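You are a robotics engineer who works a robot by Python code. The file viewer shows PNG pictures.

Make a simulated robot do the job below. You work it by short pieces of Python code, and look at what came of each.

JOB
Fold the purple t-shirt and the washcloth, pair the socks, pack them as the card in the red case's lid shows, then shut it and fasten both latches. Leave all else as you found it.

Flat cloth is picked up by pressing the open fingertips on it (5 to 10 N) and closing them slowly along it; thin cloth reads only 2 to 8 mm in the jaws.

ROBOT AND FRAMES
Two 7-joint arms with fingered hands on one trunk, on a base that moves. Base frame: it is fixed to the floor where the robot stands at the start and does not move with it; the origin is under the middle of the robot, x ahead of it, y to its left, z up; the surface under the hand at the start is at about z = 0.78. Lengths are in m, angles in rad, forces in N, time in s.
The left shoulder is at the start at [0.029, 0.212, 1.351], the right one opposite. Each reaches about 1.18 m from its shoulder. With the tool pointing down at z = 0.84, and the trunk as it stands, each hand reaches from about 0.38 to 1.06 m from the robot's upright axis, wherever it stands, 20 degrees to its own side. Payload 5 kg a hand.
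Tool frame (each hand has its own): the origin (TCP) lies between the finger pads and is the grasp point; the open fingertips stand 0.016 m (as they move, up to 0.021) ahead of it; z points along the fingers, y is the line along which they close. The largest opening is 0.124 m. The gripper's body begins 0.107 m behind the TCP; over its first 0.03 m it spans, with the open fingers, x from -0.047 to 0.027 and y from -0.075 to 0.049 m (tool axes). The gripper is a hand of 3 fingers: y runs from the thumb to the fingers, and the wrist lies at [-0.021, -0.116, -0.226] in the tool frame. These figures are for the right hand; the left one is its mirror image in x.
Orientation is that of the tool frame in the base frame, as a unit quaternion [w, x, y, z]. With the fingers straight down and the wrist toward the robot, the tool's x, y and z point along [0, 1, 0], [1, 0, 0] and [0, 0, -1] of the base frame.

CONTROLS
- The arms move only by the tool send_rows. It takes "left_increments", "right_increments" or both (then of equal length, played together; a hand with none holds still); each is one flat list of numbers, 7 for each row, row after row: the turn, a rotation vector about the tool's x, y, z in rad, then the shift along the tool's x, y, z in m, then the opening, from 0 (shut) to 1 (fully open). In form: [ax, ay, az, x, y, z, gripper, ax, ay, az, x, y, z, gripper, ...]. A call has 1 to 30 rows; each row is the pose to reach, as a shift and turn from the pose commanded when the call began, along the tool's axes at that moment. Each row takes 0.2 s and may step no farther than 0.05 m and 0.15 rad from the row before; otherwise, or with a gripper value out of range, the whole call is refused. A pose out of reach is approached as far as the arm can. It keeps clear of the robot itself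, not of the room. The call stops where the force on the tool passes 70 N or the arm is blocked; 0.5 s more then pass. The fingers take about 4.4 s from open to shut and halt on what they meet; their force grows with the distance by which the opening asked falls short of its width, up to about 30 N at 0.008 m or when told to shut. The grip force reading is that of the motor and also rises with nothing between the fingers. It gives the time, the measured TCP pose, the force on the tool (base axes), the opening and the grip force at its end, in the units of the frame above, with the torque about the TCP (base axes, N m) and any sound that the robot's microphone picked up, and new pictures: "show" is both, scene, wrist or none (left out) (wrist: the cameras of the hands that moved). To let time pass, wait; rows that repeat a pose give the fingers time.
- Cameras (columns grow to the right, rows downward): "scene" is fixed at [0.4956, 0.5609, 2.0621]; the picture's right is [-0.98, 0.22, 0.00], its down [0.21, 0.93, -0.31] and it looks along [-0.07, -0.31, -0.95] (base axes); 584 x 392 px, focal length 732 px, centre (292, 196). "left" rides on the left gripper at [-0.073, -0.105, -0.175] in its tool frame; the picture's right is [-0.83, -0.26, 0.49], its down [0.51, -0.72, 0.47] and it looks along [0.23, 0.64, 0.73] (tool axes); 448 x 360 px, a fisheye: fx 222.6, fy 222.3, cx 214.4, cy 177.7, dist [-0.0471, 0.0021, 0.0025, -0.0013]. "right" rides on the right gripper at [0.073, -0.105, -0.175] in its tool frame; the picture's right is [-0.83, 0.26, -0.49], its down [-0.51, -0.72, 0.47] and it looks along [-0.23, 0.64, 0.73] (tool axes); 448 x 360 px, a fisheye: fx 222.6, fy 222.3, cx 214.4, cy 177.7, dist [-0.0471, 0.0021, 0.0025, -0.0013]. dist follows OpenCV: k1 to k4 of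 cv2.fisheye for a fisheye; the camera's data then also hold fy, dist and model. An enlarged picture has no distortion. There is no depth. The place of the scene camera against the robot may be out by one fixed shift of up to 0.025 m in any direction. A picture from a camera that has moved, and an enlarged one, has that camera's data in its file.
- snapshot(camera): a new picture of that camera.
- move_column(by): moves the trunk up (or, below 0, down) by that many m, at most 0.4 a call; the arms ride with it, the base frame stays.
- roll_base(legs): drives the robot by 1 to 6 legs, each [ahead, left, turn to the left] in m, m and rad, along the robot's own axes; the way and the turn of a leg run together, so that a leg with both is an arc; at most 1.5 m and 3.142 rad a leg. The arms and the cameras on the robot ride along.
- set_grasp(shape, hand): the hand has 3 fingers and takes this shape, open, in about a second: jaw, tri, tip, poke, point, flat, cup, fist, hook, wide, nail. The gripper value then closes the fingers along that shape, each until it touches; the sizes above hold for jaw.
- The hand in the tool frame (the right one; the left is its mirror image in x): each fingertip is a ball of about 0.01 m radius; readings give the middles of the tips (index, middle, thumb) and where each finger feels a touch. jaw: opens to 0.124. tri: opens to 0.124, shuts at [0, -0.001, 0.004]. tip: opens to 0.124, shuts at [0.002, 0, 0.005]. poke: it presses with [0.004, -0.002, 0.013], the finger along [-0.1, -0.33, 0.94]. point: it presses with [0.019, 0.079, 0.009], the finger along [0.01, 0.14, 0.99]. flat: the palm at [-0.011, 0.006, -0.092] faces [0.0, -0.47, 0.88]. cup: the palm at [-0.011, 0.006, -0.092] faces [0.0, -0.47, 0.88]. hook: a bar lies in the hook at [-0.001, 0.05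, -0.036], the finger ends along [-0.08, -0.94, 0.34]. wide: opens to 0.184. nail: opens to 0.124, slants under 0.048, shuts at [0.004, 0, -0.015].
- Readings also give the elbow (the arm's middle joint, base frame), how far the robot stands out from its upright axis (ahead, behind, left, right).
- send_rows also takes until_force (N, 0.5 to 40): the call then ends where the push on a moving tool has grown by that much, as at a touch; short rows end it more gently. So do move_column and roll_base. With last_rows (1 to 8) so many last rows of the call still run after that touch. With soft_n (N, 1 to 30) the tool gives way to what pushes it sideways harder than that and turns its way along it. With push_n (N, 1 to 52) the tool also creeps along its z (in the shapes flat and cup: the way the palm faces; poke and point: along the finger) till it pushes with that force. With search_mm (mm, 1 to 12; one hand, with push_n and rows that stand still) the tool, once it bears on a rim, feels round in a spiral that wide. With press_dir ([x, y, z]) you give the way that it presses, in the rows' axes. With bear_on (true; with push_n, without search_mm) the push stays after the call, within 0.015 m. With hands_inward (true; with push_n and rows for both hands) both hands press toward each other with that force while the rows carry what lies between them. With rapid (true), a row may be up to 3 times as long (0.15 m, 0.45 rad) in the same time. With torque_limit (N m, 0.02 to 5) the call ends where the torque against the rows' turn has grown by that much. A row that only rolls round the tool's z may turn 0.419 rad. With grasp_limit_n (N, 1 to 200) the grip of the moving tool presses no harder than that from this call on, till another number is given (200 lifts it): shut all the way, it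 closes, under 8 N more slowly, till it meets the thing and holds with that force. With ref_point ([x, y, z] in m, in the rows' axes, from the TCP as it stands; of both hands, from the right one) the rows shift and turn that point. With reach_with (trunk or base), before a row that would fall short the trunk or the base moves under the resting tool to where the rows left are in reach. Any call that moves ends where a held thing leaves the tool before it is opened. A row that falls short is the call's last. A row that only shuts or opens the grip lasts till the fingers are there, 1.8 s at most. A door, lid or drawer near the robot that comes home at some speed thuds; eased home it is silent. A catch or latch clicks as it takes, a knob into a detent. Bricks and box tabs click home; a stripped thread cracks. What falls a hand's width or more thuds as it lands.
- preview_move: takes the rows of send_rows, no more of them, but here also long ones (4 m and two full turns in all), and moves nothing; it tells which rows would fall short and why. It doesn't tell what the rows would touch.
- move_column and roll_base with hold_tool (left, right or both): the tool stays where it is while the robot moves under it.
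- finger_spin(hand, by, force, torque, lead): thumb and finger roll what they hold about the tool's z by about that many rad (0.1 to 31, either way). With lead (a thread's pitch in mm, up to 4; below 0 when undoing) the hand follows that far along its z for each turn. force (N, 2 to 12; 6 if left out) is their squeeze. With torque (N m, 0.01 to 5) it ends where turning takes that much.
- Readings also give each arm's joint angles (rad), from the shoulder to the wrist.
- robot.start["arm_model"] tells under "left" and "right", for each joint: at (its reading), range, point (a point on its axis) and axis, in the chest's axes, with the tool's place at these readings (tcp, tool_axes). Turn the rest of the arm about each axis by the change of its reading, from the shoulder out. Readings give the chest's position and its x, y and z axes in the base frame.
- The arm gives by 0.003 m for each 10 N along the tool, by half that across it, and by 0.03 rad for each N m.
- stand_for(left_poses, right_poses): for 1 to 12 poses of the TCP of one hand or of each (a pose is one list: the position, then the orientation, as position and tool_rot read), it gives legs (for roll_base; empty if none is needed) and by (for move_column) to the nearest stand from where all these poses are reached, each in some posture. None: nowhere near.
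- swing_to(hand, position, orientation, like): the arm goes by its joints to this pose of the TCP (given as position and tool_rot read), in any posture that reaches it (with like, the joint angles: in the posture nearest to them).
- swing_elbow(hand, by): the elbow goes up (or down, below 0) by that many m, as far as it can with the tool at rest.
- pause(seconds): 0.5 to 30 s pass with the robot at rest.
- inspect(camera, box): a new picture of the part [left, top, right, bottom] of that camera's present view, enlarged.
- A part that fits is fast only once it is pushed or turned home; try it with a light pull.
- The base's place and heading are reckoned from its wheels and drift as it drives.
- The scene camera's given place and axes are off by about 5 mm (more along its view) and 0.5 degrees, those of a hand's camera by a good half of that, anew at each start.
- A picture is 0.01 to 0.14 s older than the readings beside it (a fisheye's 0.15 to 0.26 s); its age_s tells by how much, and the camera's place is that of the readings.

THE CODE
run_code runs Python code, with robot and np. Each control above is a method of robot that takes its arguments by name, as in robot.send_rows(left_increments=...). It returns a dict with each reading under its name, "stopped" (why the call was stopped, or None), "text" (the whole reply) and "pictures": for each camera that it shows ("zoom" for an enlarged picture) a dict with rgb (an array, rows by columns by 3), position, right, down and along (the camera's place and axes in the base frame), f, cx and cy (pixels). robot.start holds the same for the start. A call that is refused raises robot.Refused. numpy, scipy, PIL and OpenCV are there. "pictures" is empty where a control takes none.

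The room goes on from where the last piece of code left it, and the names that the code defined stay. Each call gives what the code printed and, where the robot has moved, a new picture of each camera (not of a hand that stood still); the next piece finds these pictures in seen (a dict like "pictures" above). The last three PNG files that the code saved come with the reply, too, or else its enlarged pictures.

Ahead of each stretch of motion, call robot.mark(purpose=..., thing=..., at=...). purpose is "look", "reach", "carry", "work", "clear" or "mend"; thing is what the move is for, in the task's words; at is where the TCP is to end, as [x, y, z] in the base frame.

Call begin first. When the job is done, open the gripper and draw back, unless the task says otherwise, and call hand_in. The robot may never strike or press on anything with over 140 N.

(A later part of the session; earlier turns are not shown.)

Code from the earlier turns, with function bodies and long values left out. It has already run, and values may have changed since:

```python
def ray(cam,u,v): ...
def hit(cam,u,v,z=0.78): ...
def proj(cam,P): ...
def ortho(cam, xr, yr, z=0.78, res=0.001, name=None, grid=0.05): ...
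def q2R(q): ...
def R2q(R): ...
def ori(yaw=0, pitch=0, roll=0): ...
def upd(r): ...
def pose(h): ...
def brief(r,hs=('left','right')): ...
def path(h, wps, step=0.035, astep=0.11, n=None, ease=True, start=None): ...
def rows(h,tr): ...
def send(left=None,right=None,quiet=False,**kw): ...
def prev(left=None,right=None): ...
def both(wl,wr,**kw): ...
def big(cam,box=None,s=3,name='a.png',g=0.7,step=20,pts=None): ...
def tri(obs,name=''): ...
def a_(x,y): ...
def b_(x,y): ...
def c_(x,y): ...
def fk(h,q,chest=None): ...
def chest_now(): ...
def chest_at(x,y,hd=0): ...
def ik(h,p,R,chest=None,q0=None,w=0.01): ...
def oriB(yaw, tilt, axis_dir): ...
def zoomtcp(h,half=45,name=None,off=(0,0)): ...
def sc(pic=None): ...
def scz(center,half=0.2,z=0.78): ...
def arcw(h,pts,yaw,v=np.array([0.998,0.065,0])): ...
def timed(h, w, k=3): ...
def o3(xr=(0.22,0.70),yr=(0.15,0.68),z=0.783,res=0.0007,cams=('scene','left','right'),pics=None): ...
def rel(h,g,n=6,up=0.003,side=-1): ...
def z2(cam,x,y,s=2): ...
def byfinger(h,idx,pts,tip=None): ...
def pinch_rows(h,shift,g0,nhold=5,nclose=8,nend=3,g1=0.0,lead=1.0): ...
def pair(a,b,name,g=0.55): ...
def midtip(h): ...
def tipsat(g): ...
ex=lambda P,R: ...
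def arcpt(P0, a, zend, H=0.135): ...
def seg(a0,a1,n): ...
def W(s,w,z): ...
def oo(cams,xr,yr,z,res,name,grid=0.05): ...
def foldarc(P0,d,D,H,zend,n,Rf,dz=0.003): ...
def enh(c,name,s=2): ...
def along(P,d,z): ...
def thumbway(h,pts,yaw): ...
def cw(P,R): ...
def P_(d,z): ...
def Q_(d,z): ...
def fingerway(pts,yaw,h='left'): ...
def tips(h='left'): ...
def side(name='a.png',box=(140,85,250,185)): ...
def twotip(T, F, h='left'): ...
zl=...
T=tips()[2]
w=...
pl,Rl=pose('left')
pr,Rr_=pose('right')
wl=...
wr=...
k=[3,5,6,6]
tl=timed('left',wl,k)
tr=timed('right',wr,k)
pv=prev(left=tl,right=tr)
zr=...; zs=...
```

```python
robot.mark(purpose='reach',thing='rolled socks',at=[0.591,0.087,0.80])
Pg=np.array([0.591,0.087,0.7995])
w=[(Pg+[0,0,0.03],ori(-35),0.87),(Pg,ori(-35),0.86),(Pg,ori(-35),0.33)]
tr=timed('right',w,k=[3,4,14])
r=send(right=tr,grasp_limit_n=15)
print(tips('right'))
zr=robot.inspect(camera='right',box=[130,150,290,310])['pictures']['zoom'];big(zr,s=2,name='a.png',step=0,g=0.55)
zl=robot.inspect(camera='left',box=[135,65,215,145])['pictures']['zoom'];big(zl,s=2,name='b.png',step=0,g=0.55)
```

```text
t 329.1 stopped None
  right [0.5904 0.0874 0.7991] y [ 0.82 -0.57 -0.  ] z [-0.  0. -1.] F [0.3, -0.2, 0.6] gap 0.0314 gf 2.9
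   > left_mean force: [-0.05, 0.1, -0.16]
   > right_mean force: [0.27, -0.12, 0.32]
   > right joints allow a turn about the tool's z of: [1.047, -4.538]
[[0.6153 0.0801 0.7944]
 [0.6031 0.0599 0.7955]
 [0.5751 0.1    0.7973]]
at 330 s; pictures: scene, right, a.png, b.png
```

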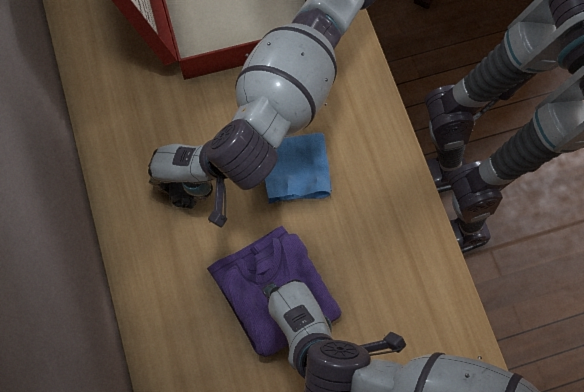

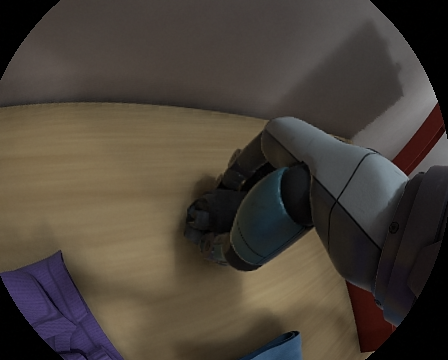

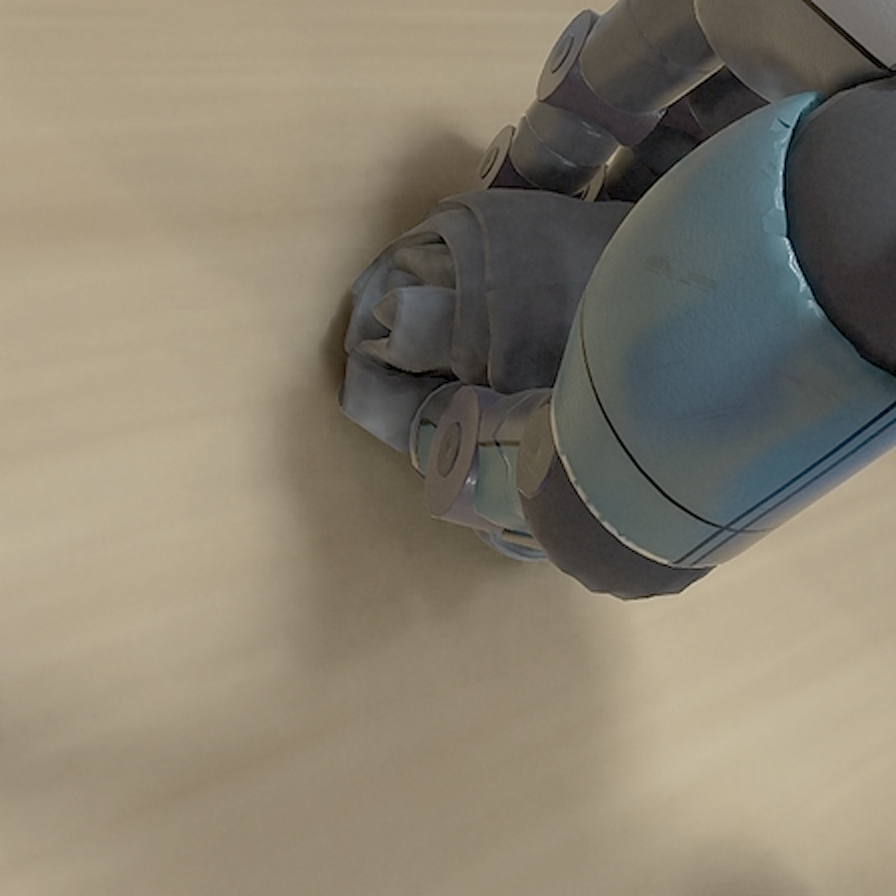

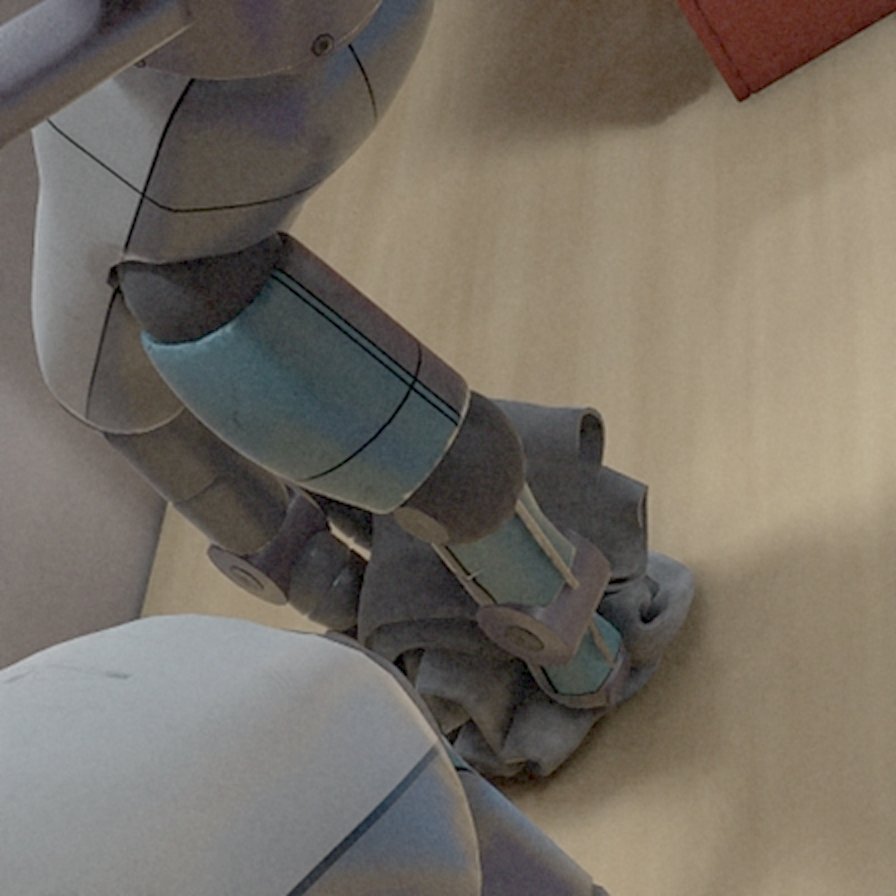

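```python
robot.mark(purpose='carry',thing='rolled socks',at=[0.495,-0.47,0.80])
w=[(Pg,ori(-35),0.19),(Pg+[0,-0.002,0.02],ori(-35),0.19),(Pg+[-0.01,-0.02,0.07],ori(-36),0.19)]
tr=timed('right',w,k=[4,3,4])
r=send(right=tr)
print(tips('right'))
zr=robot.inspect(camera='right',box=[130,150,290,310])['pictures']['zoom'];big(zr,s=2,name='a.png',step=0,g=0.55)
zl=robot.inspect(camera='left',box=[120,30,220,130])['pictures']['zoom'];big(zl,s=2,name='b.png',step=0,g=0.55)
```

```text
t 332.5 stopped None
  right [0.5814 0.0665 0.8698] y [ 0.81 -0.58  0.  ] z [ 0. -0. -1.] F [0.4, 0.0, 0.0] gap 0.0192 gf 0.5
   > right joints allow a turn about the tool's z of: [0.698, -4.538]
[[0.6032 0.0623 0.8646]
 [0.5881 0.0424 0.8649]
 [0.5656 0.0782 0.8666]]
at 333 s; pictures: scene, right, a.png, b.png
```

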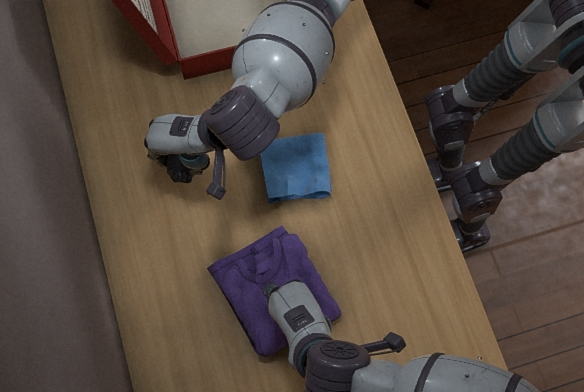

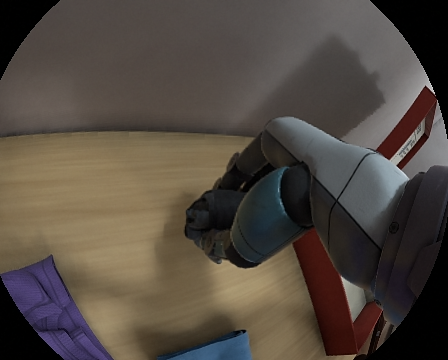

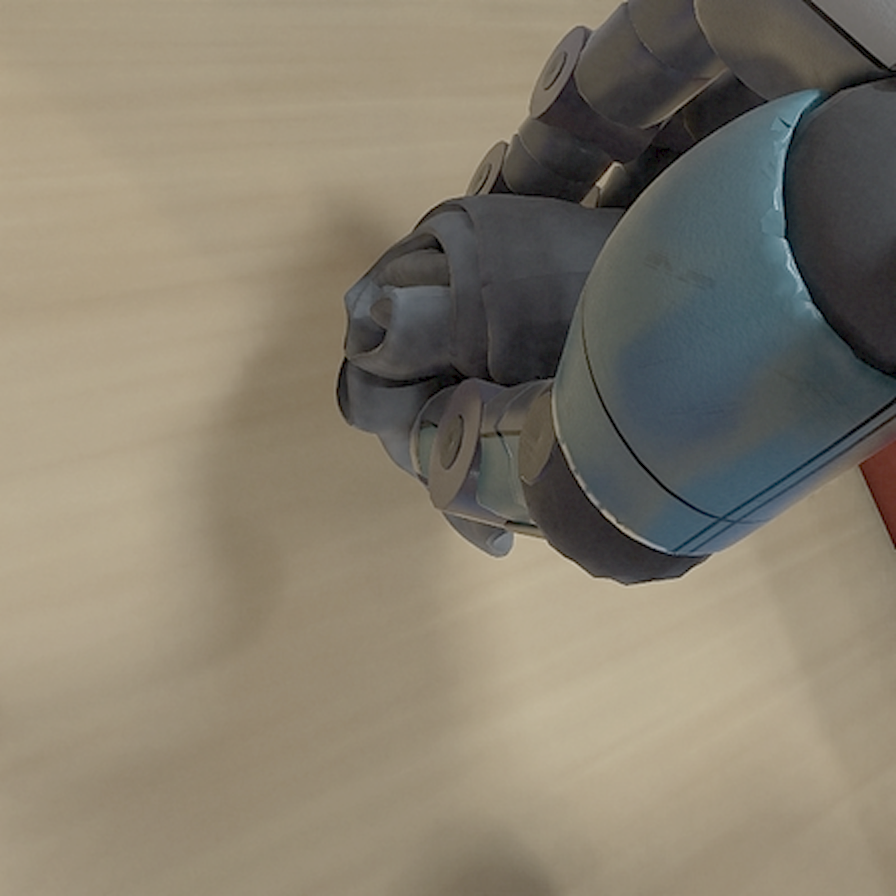

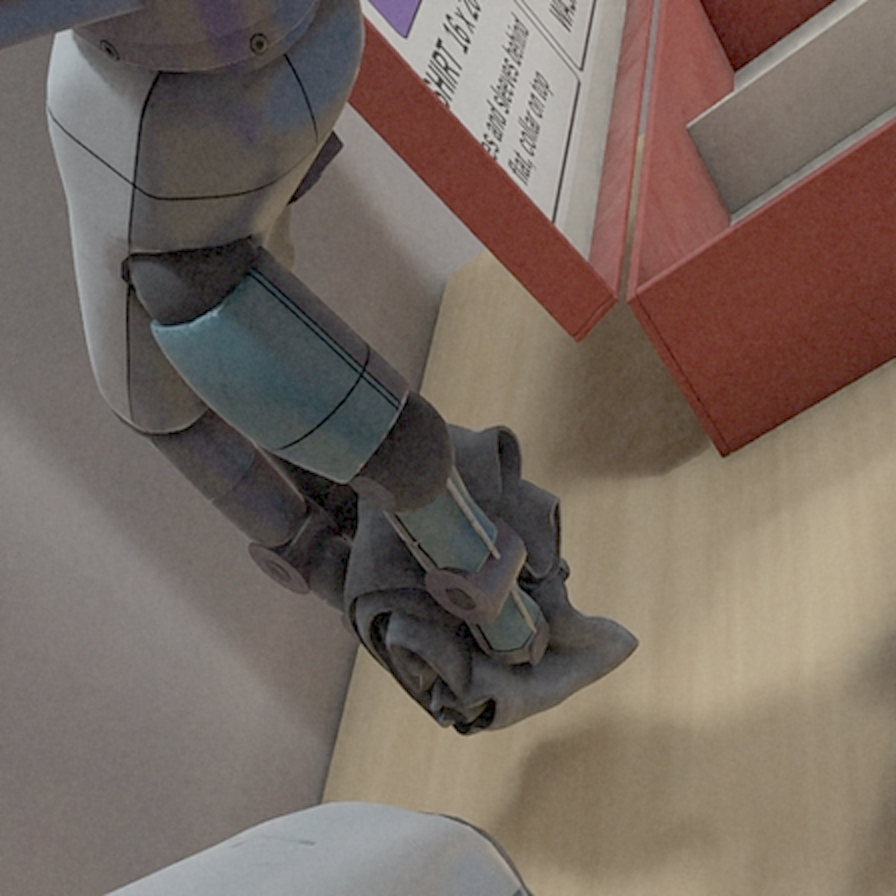

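```python
for hd in (-88,-75,-60):
    pv=robot.preview_move(right_increments=rows('right',[ex((0.45,-0.2,0.935),ori(-45)),ex((0.47,-0.46,0.92),ori(hd)),ex((0.495,-0.47,0.802),ori(hd))]))
    print(hd,pv['text'][:400])
```

```text
-88 every row is in reach
right fingertips at the last pose, as now bent (base frame): [[0.503, -0.489, 0.794], [0.478, -0.489, 0.794], [0.492, -0.45, 0.797]]
-75 every row is in reach
right fingertips at the last pose, as now bent (base frame): [[0.507, -0.486, 0.794], [0.482, -0.492, 0.794], [0.488, -0.451, 0.797]]
-60 every row is in reach
right fingertips at the last pose, as now bent (base frame): [[0.511, -0.482, 0.794], [0.489, -0.494, 0.794], [0.484, -0.453, 0.797]]
at 333 s; pictures: scene
```

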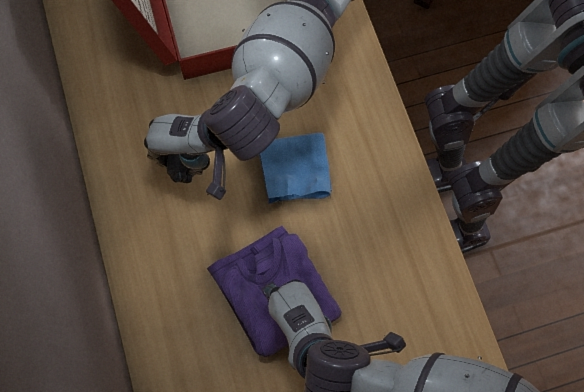

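```python
w=[((0.515,-0.02,0.915),ori(-42),0.19),((0.455,-0.16,0.935),ori(-52),0.19),((0.45,-0.33,0.935),ori(-63),0.19),((0.47,-0.45,0.915),ori(-72),0.19)]
tr=path('right',w,step=0.038)
print(len(tr))
pv=prev(right=tr)
if 'every row' in pv['text']:
    r=send(right=tr)
    C3=robot.snapshot(camera='right')['pictures']['right']
    big(C3,s=2.5,name='a.png',step=20,g=0.6)
    zr=robot.inspect(camera='right',box=[100,100,340,340])['pictures']['zoom'];big(zr,s=2,name='b.png',step=0,g=0.6)
    zl=robot.inspect(camera='left',box=[130,0,310,100])['pictures']['zoom'];big(zl,s=2,name='c.png',step=0,g=0.55)
```

```text
17
every row is in reach
right fingertips at the last pose, as now bent (base frame): [[0.483, -0.466, 0.908], [0.459, -0.473, 0.908], [0.462, -0.431, 0.91]]
t 336.4 stopped None
  right [ 0.4684 -0.4496  0.9128] y [ 0.3  -0.95 -0.01] z [-0.    0.01 -1.  ] F [0.2, -0.2, 0.2] gap 0.0192 gf 0.7
   > right joints allow a turn about the tool's z of: [2.967, -4.712]
at 338 s; pictures: scene, right, a.png, b.png, c.png
```

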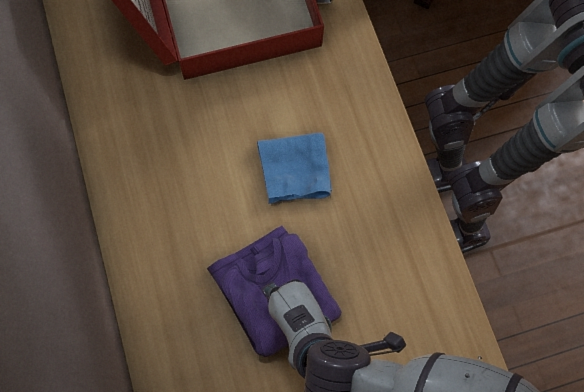

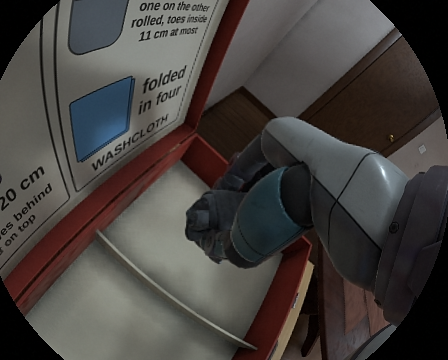

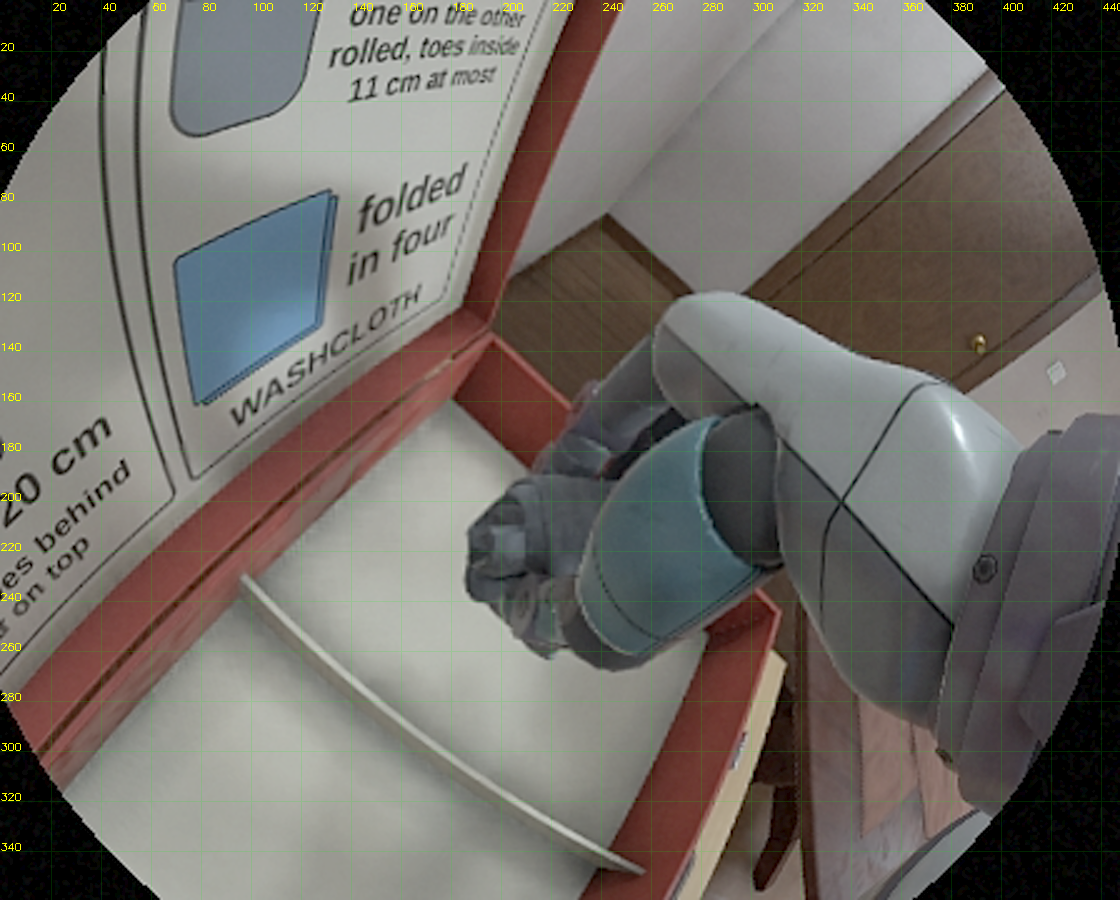

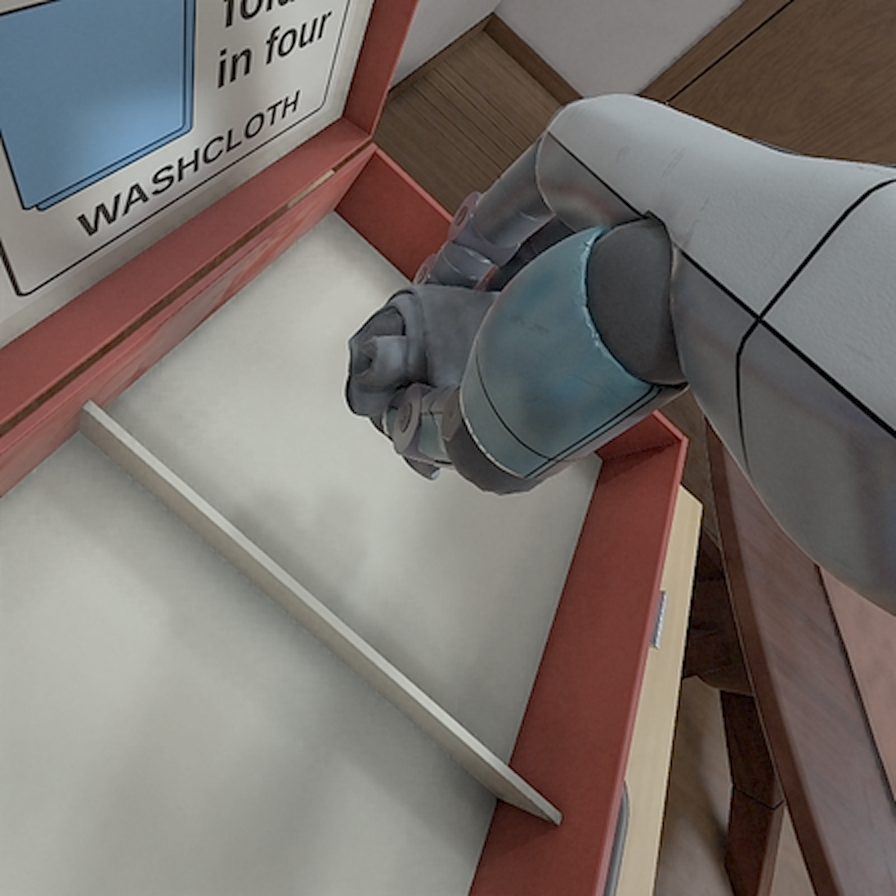

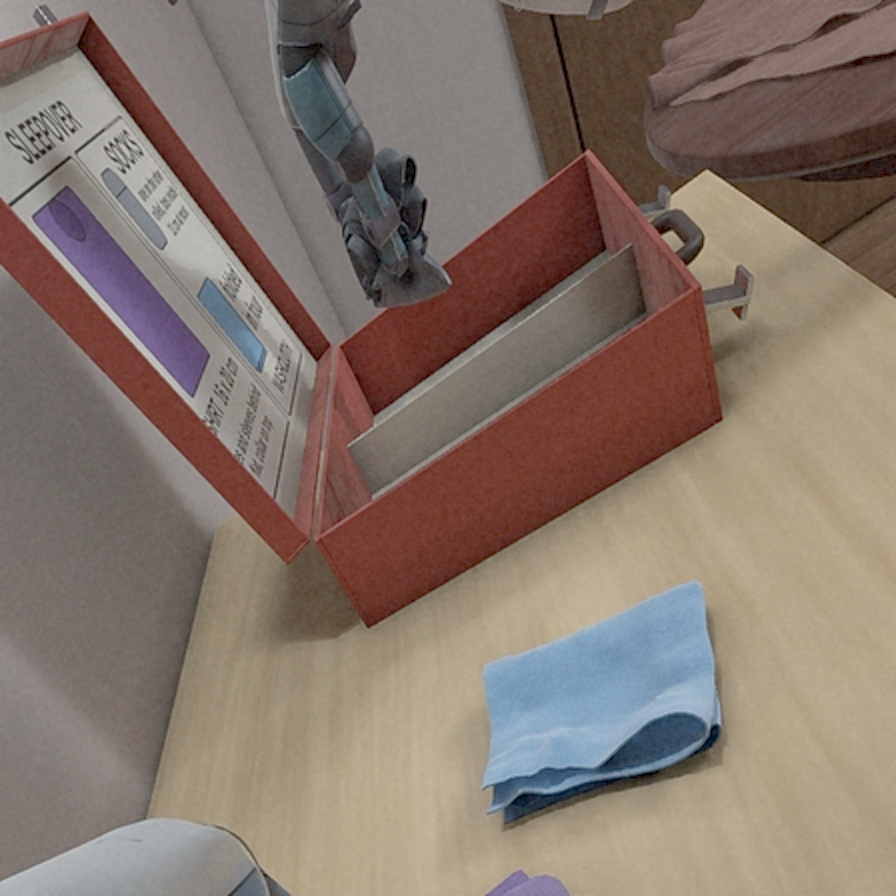

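```python
for n_,u_,v_,z_ in [('floor BR',335,210,0.783),('floor FR',602,460,0.783),('div back top',90,405,0.828),('div front top',560,820,0.828),('div front bot',498,798,0.783),('rim BR',375,148,0.857),('rim FR',686,438,0.857),('floor back at div',105,402,0.783)]:
    print(n_,hit(zr,u_/2-.5,v_/2-.5,z_))
tri([z2(zr,375,148),z2(zl,337,347)],'rim BR');tri([z2(zr,686,438),z2(zl,589,150)],'rim FR')
tri([z2(zr,90,405),z2(zl,349,443)],'div back top');tri([z2(zr,560,820),z2(zl,633,243)],'div front top')
tri([z2(zr,335,210),z2(zl,373,415)],'floor BR');tri([z2(zr,602,460),z2(zl,607,250)],'floor FR')
ortho(C3,(0.25,0.62),(-0.62,-0.25),z=0.783,res=0.0005,name='a.png',grid=0.05)
```

```text
floor BR [ 0.5629 -0.5829  0.783 ]
floor FR [ 0.2899 -0.5921  0.783 ]
div back top [ 0.5539 -0.3787  0.828 ]
div front top [ 0.2825 -0.3883  0.828 ]
div front bot [ 0.2821 -0.3866  0.783 ]
rim BR [ 0.5643 -0.58    0.857 ]
rim FR [ 0.2897 -0.5927  0.857 ]
floor back at div [ 0.5587 -0.3927  0.783 ]
rim BR [ 0.5677 -0.5745  0.8613] [4.5 4.5]
rim FR [ 0.2954 -0.5868  0.8611] [1.4 1.4]
div back top [ 0.5552 -0.3768  0.8355] [2.7 2.7]
div front top [ 0.2899 -0.3864  0.8346] [1.3 1.3]
floor BR [ 0.565  -0.573   0.7939] [4.2 4.2]
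floor FR [ 0.2993 -0.5825  0.7923] [2.3 2.3]
at 338 s; pictures: a.png
```

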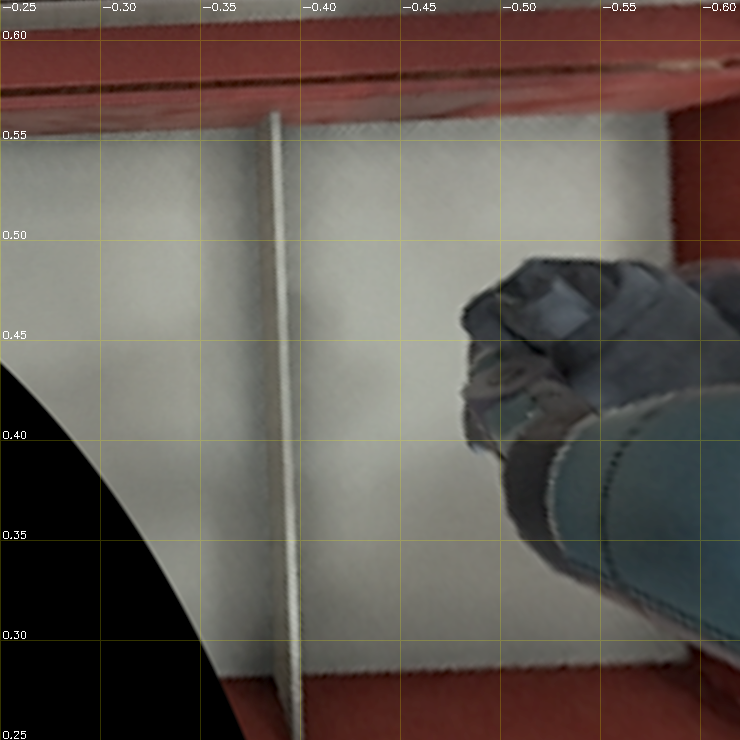

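```python
robot.mark(purpose='carry',thing='rolled socks',at=[0.497,-0.468,0.808])
Ps=np.array([0.497,-0.468,0.0])
w=[(Ps+[-0.004,0.002,0.875],ori(-80),0.19),(Ps+[0,0,0.822],ori(-82),0.19)]
r=send(right=path('right',w,step=0.02))
r=send(right=path('right',[(Ps+[0,0,0.801],ori(-82),0.19)],n=6,ease=False),until_force=2.0)
print(tips('right'))
zr=robot.inspect(camera='right',box=[100,110,320,330])['pictures']['zoom'];big(zr,s=2,name='a.png',step=0,g=0.6)
```

```text
t 339.7 stopped None
  right [ 0.497  -0.4681  0.8215] y [ 0.14 -0.99  0.  ] z [ 0. -0. -1.] F [0.4, 0.2, 0.2] gap 0.0192 gf 0.6
   > right joints allow a turn about the tool's z of: [2.793, -4.712]
t 341.8 stopped stopped in row 6 (right hand): the force on the tool changed by as much as was asked; the commanded pose now lies on the row's line, as far along as the tool got
  right [ 0.4964 -0.4678  0.8035] y [ 0.14 -0.99  0.  ] z [-0.01 -0.   -1.  ] F [0.4, 0.1, 1.7] gap 0.0192 gf 1.0
   > right joints allow a turn about the tool's z of: [2.618, -4.712]
   > stopped in row 6 (right hand): the force on the tool changed by as much as was asked; the commanded pose now lies on the row's line, as far along as the tool got
[[ 0.5084 -0.4864  0.7983]
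 [ 0.4832 -0.489   0.7994]
 [ 0.4939 -0.4483  0.8004]]
at 342 s; pictures: scene, right, a.png
```

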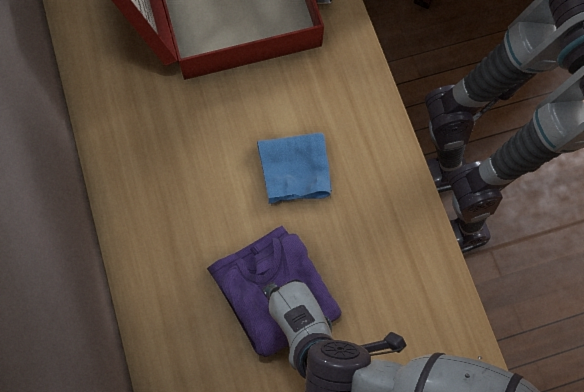

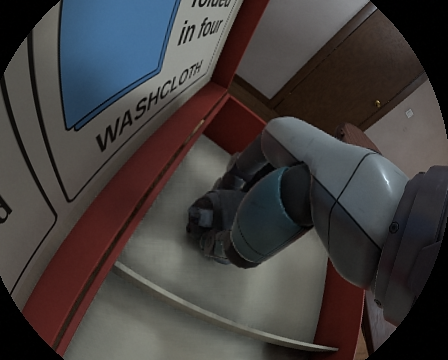

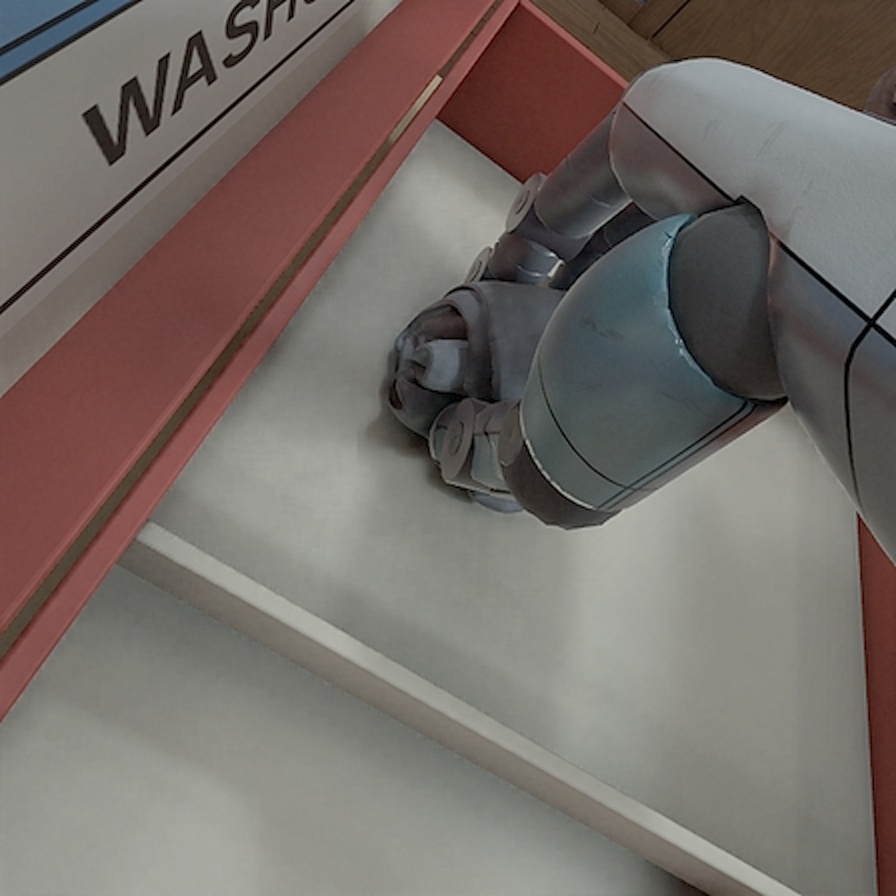

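```python
robot.mark(purpose='clear',thing='rolled socks',at=[0.497,-0.468,0.81])
p,R=pose('right')
w=[(p+[0,0,0.003],R,0.26),(p+[0,0,0.005],R,0.62)]
r=send(right=timed('right',w,k=[2,9]))
zr=robot.inspect(camera='right',box=[140,150,290,300])['pictures']['zoom'];big(zr,s=2,name='a.png',step=0,g=0.6)
```

```text
t 346.9 stopped None
  right [ 0.4961 -0.4679  0.8079] y [ 0.14 -0.99 -0.  ] z [-0. -0. -1.] F [0.3, 0.0, 0.0] gap 0.077 gf 0.1
   > right joints allow a turn about the tool's z of: [2.618, -4.712]
at 347 s; pictures: scene, right, a.png
```

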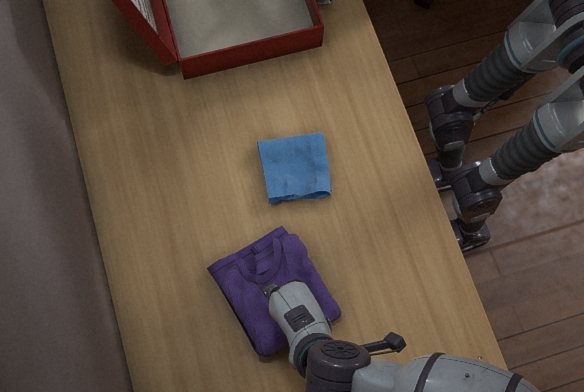

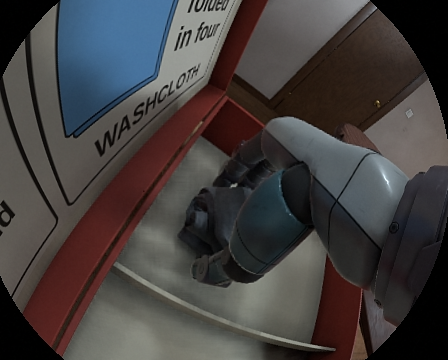

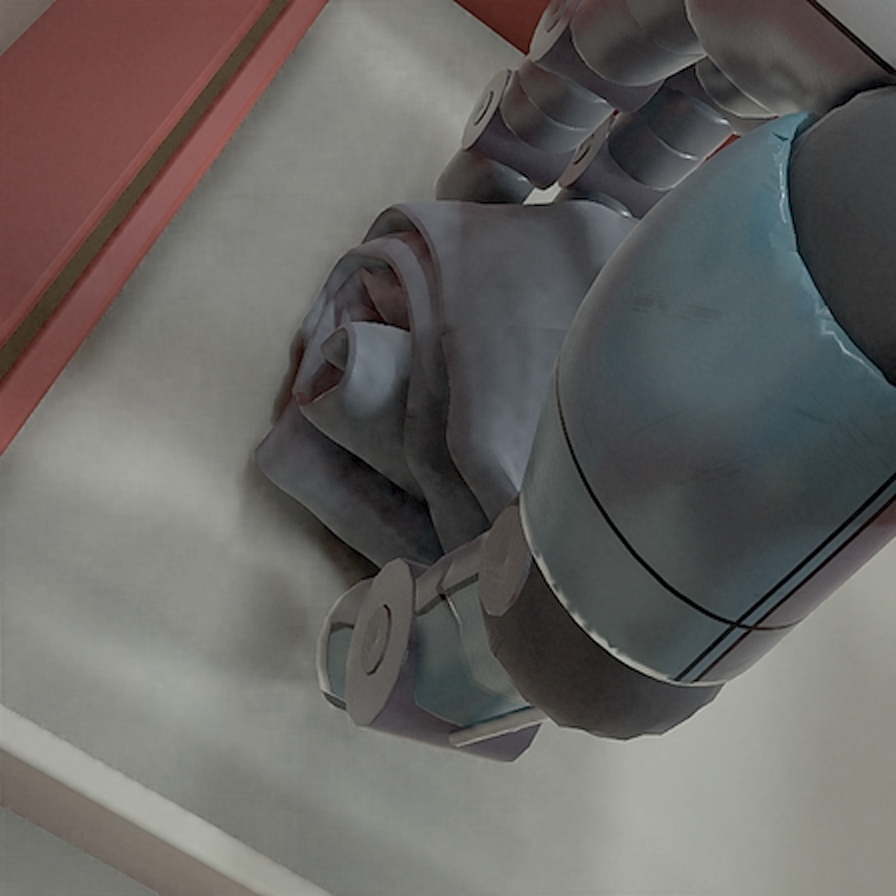

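```python
robot.mark(purpose='clear',thing='rolled socks',at=[0.44,-0.41,0.915])
p,R=pose('right')
w=[(p+[0,-0.004,0.003],R,0.72),(p+[0,-0.004,0.03],R,0.74),(p+[-0.008,0.004,0.075],ori(-79),0.68),((0.44,-0.41,0.918),ori(-62),0.48)]
r=send(right=timed('right',w,k=[3,4,3,5]))
zr=robot.inspect(camera='right',box=[100,120,250,270])['pictures']['zoom'];big(zr,s=2,name='a.png',step=0,g=0.6)
ZS1=zr
ortho(zr,(0.41,0.58),(-0.56,-0.38),z=0.805,res=0.00025,name='b.png',grid=0.02)
```

```text
t 350.5 stopped None
  right [ 0.4399 -0.4101  0.918 ] y [ 0.47 -0.88  0.  ] z [ 0.  0. -1.] F [0.1, -0.4, 0.0] gap 0.0599 gf 0.2
   > right joints allow a turn about the tool's z of: [1.745, -4.712]
at 351 s; pictures: scene, right, a.png, b.png
```

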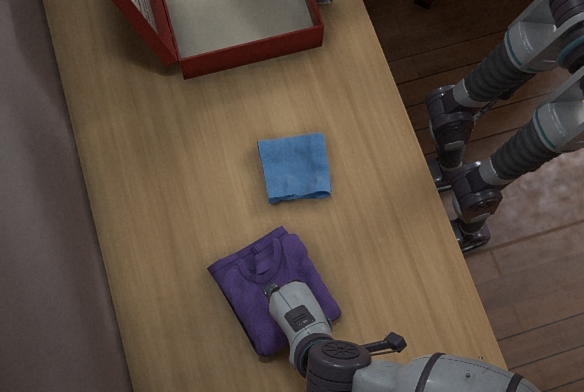

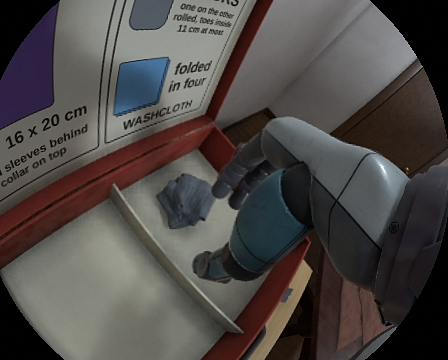

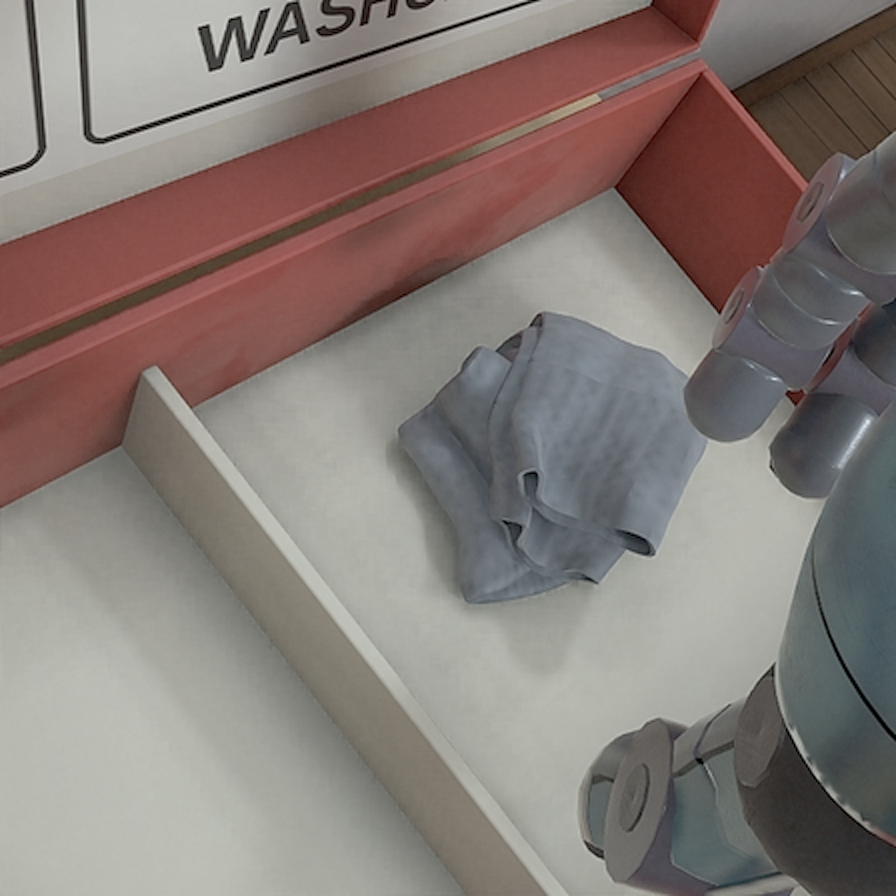

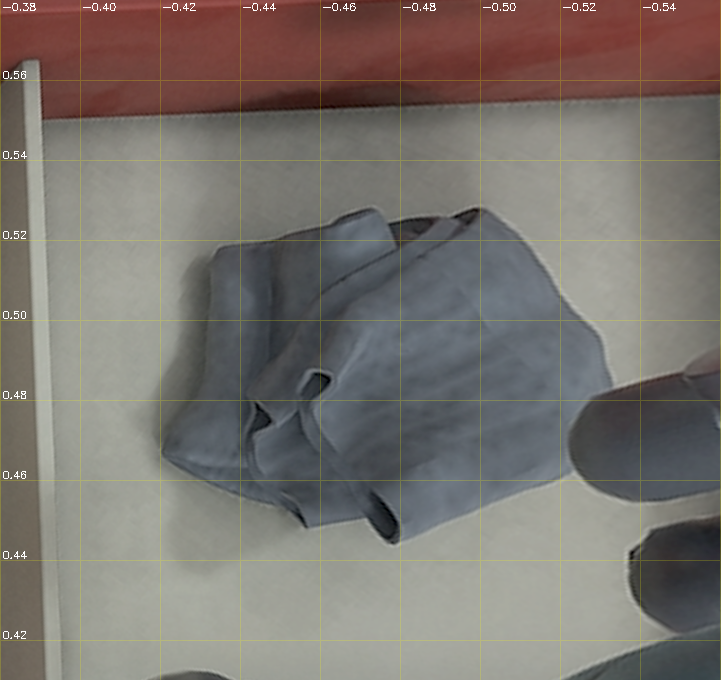

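```python
zs=scz((0.385,0.087),0.10)
zl=robot.inspect(camera='left',box=[220,50,315,130])['pictures']['zoom']
oo([zs,zl],(0.29,0.48),(-0.01,0.18),0.79,0.0004,'a.png',grid=0.02)
big(zl,s=2,name='b.png',step=0,g=0.6)
pv=robot.preview_move(right_increments=rows('right',[ex((0.40,-0.15,0.92),ori(-30)),ex((0.337,0.087,0.85),ori(0)),ex((0.337,0.087,0.797),ori(0)),ex((0.38,0.05,0.93),ori(-10)),ex((0.38,-0.1,0.99),ori(-35)),ex((0.365,-0.5,0.99),ori(-88)),ex((0.365,-0.53,0.90),ori(-88)),ex((0.365,-0.44,0.805),ori(-88))]))
print(pv['text'])
```

```text
every row is in reach
right fingertips at the last pose, as now bent (base frame): [[0.375, -0.479, 0.8], [0.351, -0.48, 0.8], [0.364, -0.399, 0.801]]
at 351 s; pictures: scene, a.png, b.png
```

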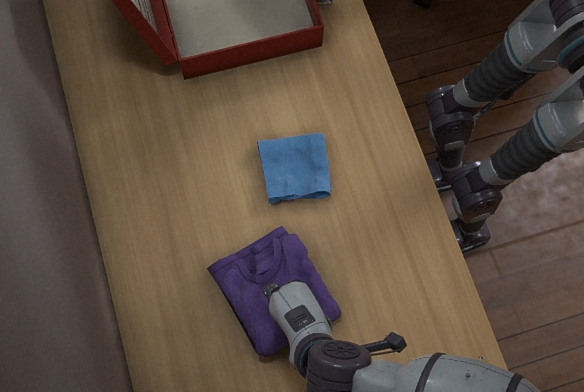

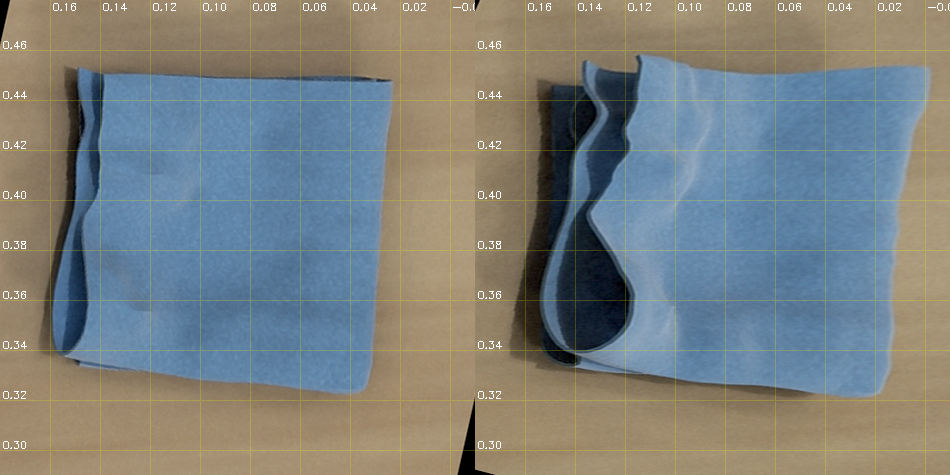

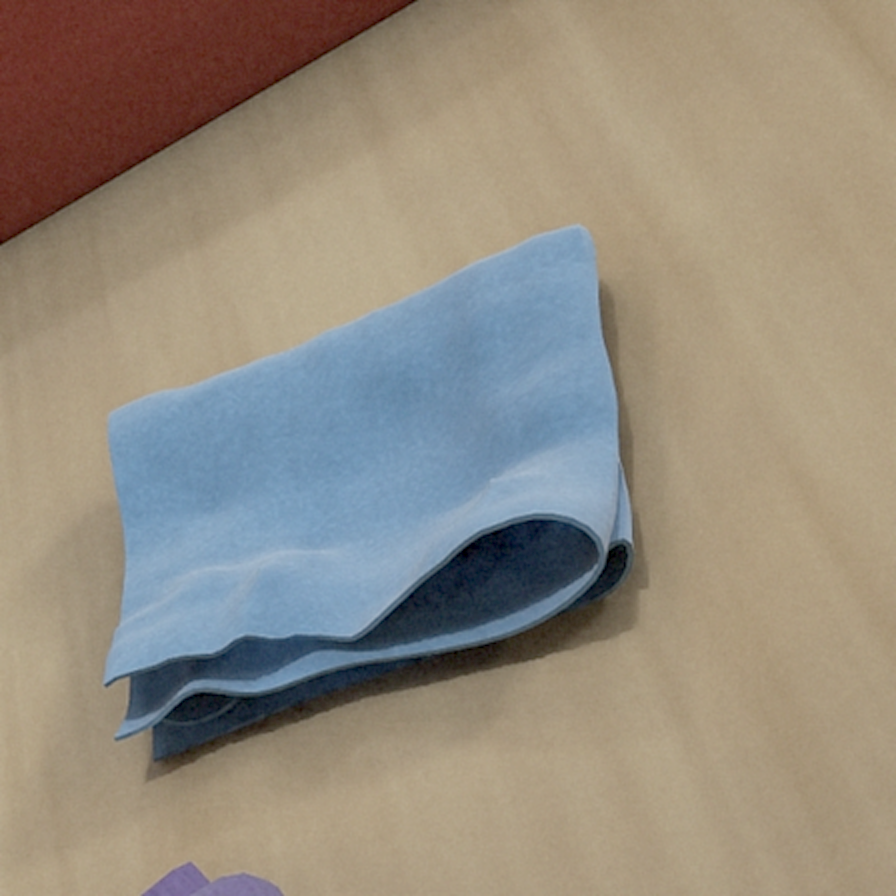

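```python
for hd,sg in ((-93,-1),(87,1)):
    mid=(-62+hd)/2
    pv=robot.preview_move(right_increments=rows('right',[ex((0.42,-0.18,0.92),ori(mid)),ex((0.386,0.04,0.85),ori(hd)),ex((0.386,0.04,0.797),ori(hd)),ex((0.386,0.07,0.93),ori(hd)),ex((0.38,-0.1,0.99),ori(hd)),ex((0.365,-0.41,0.99),ori(hd+5)),ex((0.365,-0.42,0.90),ori(hd+5)),ex((0.365,-0.51,0.805),ori(hd+5,-15*sg))]))
    print(hd,pv['text'])
```

```text
-93 right hand would fall short: row 2, 3, 4, 5, 6 (row 2: joint 2, 6 at its end (1 is at the shoulder); short by 0.079 m and 0.087 rad; another posture of the arm reaches the last pose; with reach_with the robot looks for a place from which the rows are in reach)
right fingertips at the last pose, as now bent (base frame): [[0.375, -0.549, 0.811], [0.351, -0.55, 0.811], [0.364, -0.472, 0.791]]
87 every row is in reach
right fingertips at the last pose, as now bent (base frame): [[0.356, -0.474, 0.79], [0.38, -0.473, 0.79], [0.367, -0.551, 0.812]]
at 351 s; pictures: scene
```

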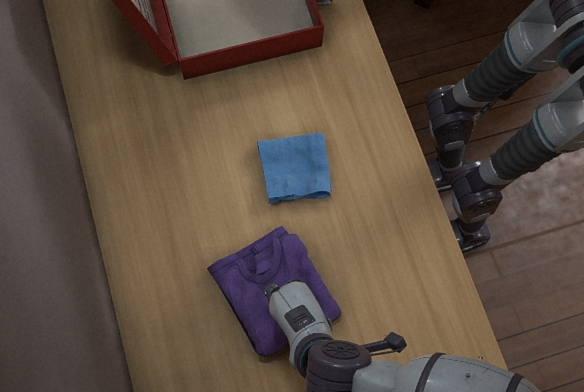

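```python
robot.mark(purpose='reach',thing='washcloth',at=[0.384,0.036,0.797])
w=[((0.42,-0.27,0.925),ori(-12),0.40),((0.395,-0.10,0.915),ori(48),0.32),((0.384,0.034,0.835),ori(86),0.30)]
tr=path('right',w,step=0.038,astep=0.125)
print(len(tr))
pv=prev(right=tr)
if 'every row' in pv['text']:
    r=send(right=tr)
    zr=robot.inspect(camera='right',box=[110,130,300,320])['pictures']['zoom'];big(zr,s=2,name='a.png',step=0,g=0.6)
    zs=scz((0.385,0.087),0.10)
    oo([zs,zr],(0.29,0.48),(-0.01,0.18),0.787,0.0004,'b.png',grid=0.02)
    print(tips('right'))
```

```text
23
every row is in reach
right fingertips at the last pose, as now bent (base frame): [[0.378, 0.073, 0.83], [0.402, 0.071, 0.83], [0.381, -0.007, 0.831]]
t 355.7 stopped None
  right [0.3838 0.0336 0.8353] y [0.07 1.   0.  ] z [ 0.  0. -1.] F [0.0, -0.3, 0.0] gap 0.0377 gf 0.0
   > right joints allow a turn about the tool's z of: [1.571, -3.316]
[[0.3775 0.0617 0.8299]
 [0.4016 0.0607 0.8302]
 [0.3819 0.0035 0.8318]]
at 356 s; pictures: scene, right, a.png, b.png
```

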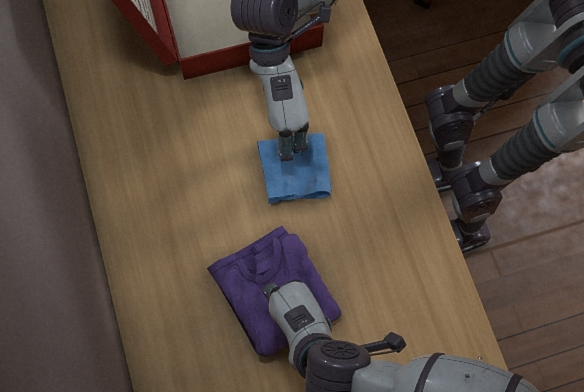

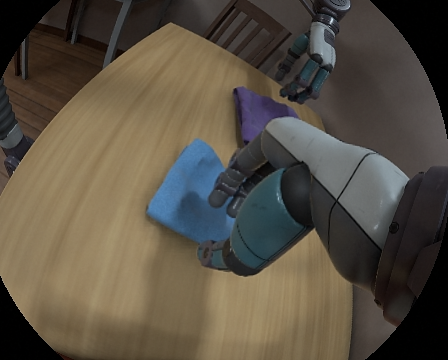

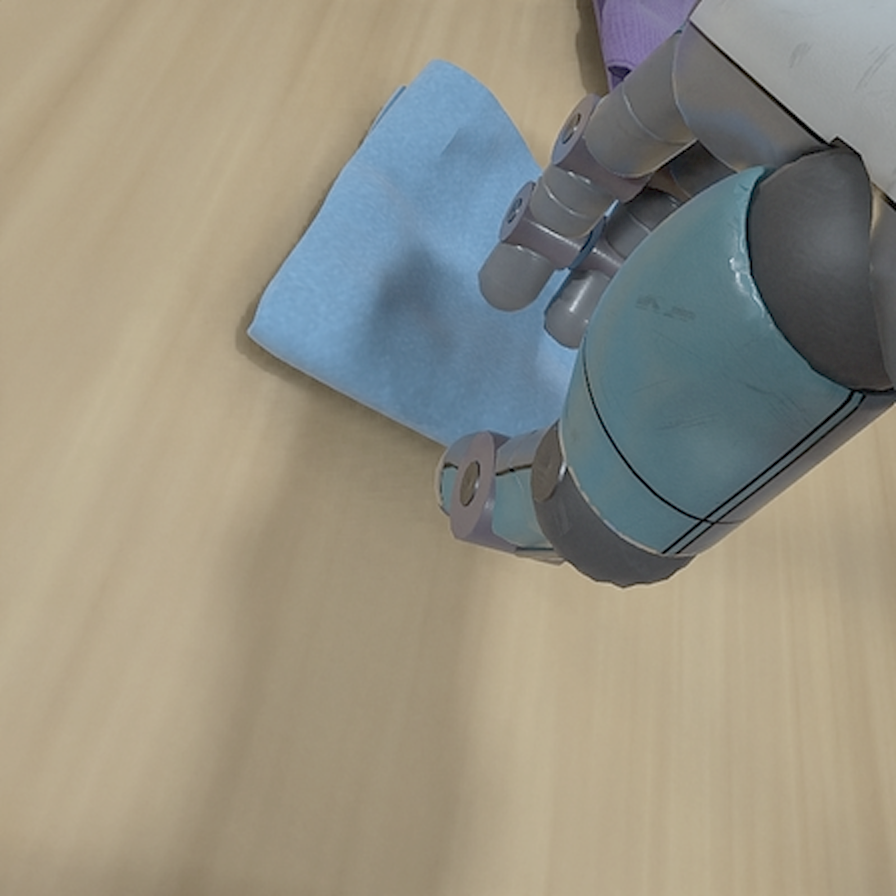

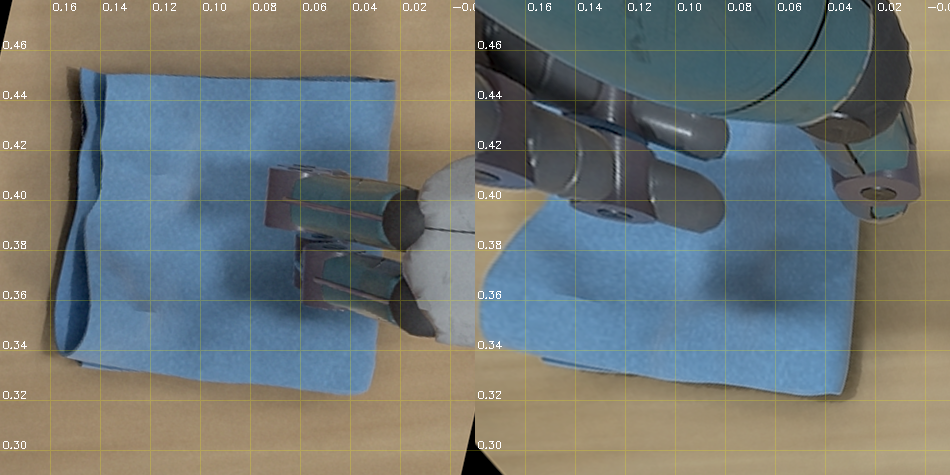

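```python
d=np.array([np.cos(np.radians(86)),np.sin(np.radians(86)),0])
r=send(right=path('right',[((0.383,0.040,0.803),ori(86,5),0.30)],n=5))
robot.mark(purpose='work',thing='washcloth',at=[0.384,0.054,0.797])
tr=pinch_rows('right',0.014*d,0.30,nhold=5,nclose=12)
r=send(right=tr,push_n=7,grasp_limit_n=15)
print(tips('right'))
zr=robot.inspect(camera='right',box=[110,130,300,320])['pictures']['zoom'];big(zr,s=2,name='a.png',step=0,g=0.6)
zl=robot.inspect(camera='left',box=[220,50,315,130])['pictures']['zoom'];big(zl,s=2,name='b.png',step=0,g=0.6)
```

```text
t 357.1 stopped None
  right [0.3826 0.0402 0.8028] y [0.07 0.99 0.09] z [ 0.01  0.09 -1.  ] F [0.1, 0.1, -0.1] gap 0.0377 gf 0.0
   > right joints allow a turn about the tool's z of: [1.222, -3.316]
t 361.3 stopped None
  right [0.3838 0.0545 0.795 ] y [0.07 0.99 0.09] z [ 0.01  0.09 -1.  ] F [-1.3, -2.0, 7.4] gap 0.0085 gf 14.5
   > left_mean force: [-0.18, -0.04, -0.18]
   > right_mean force: [0.16, -2.38, 6.84]
   > right_touch: [-, -, [0.0052, -0.0136, 0.0157]]
   > right joints allow a turn about the tool's z of: [1.222, -3.316]
[[0.377  0.0653 0.7909]
 [0.4008 0.0645 0.7919]
 [0.3826 0.0452 0.7921]]
at 361 s; pictures: scene, right, a.png, b.png
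```

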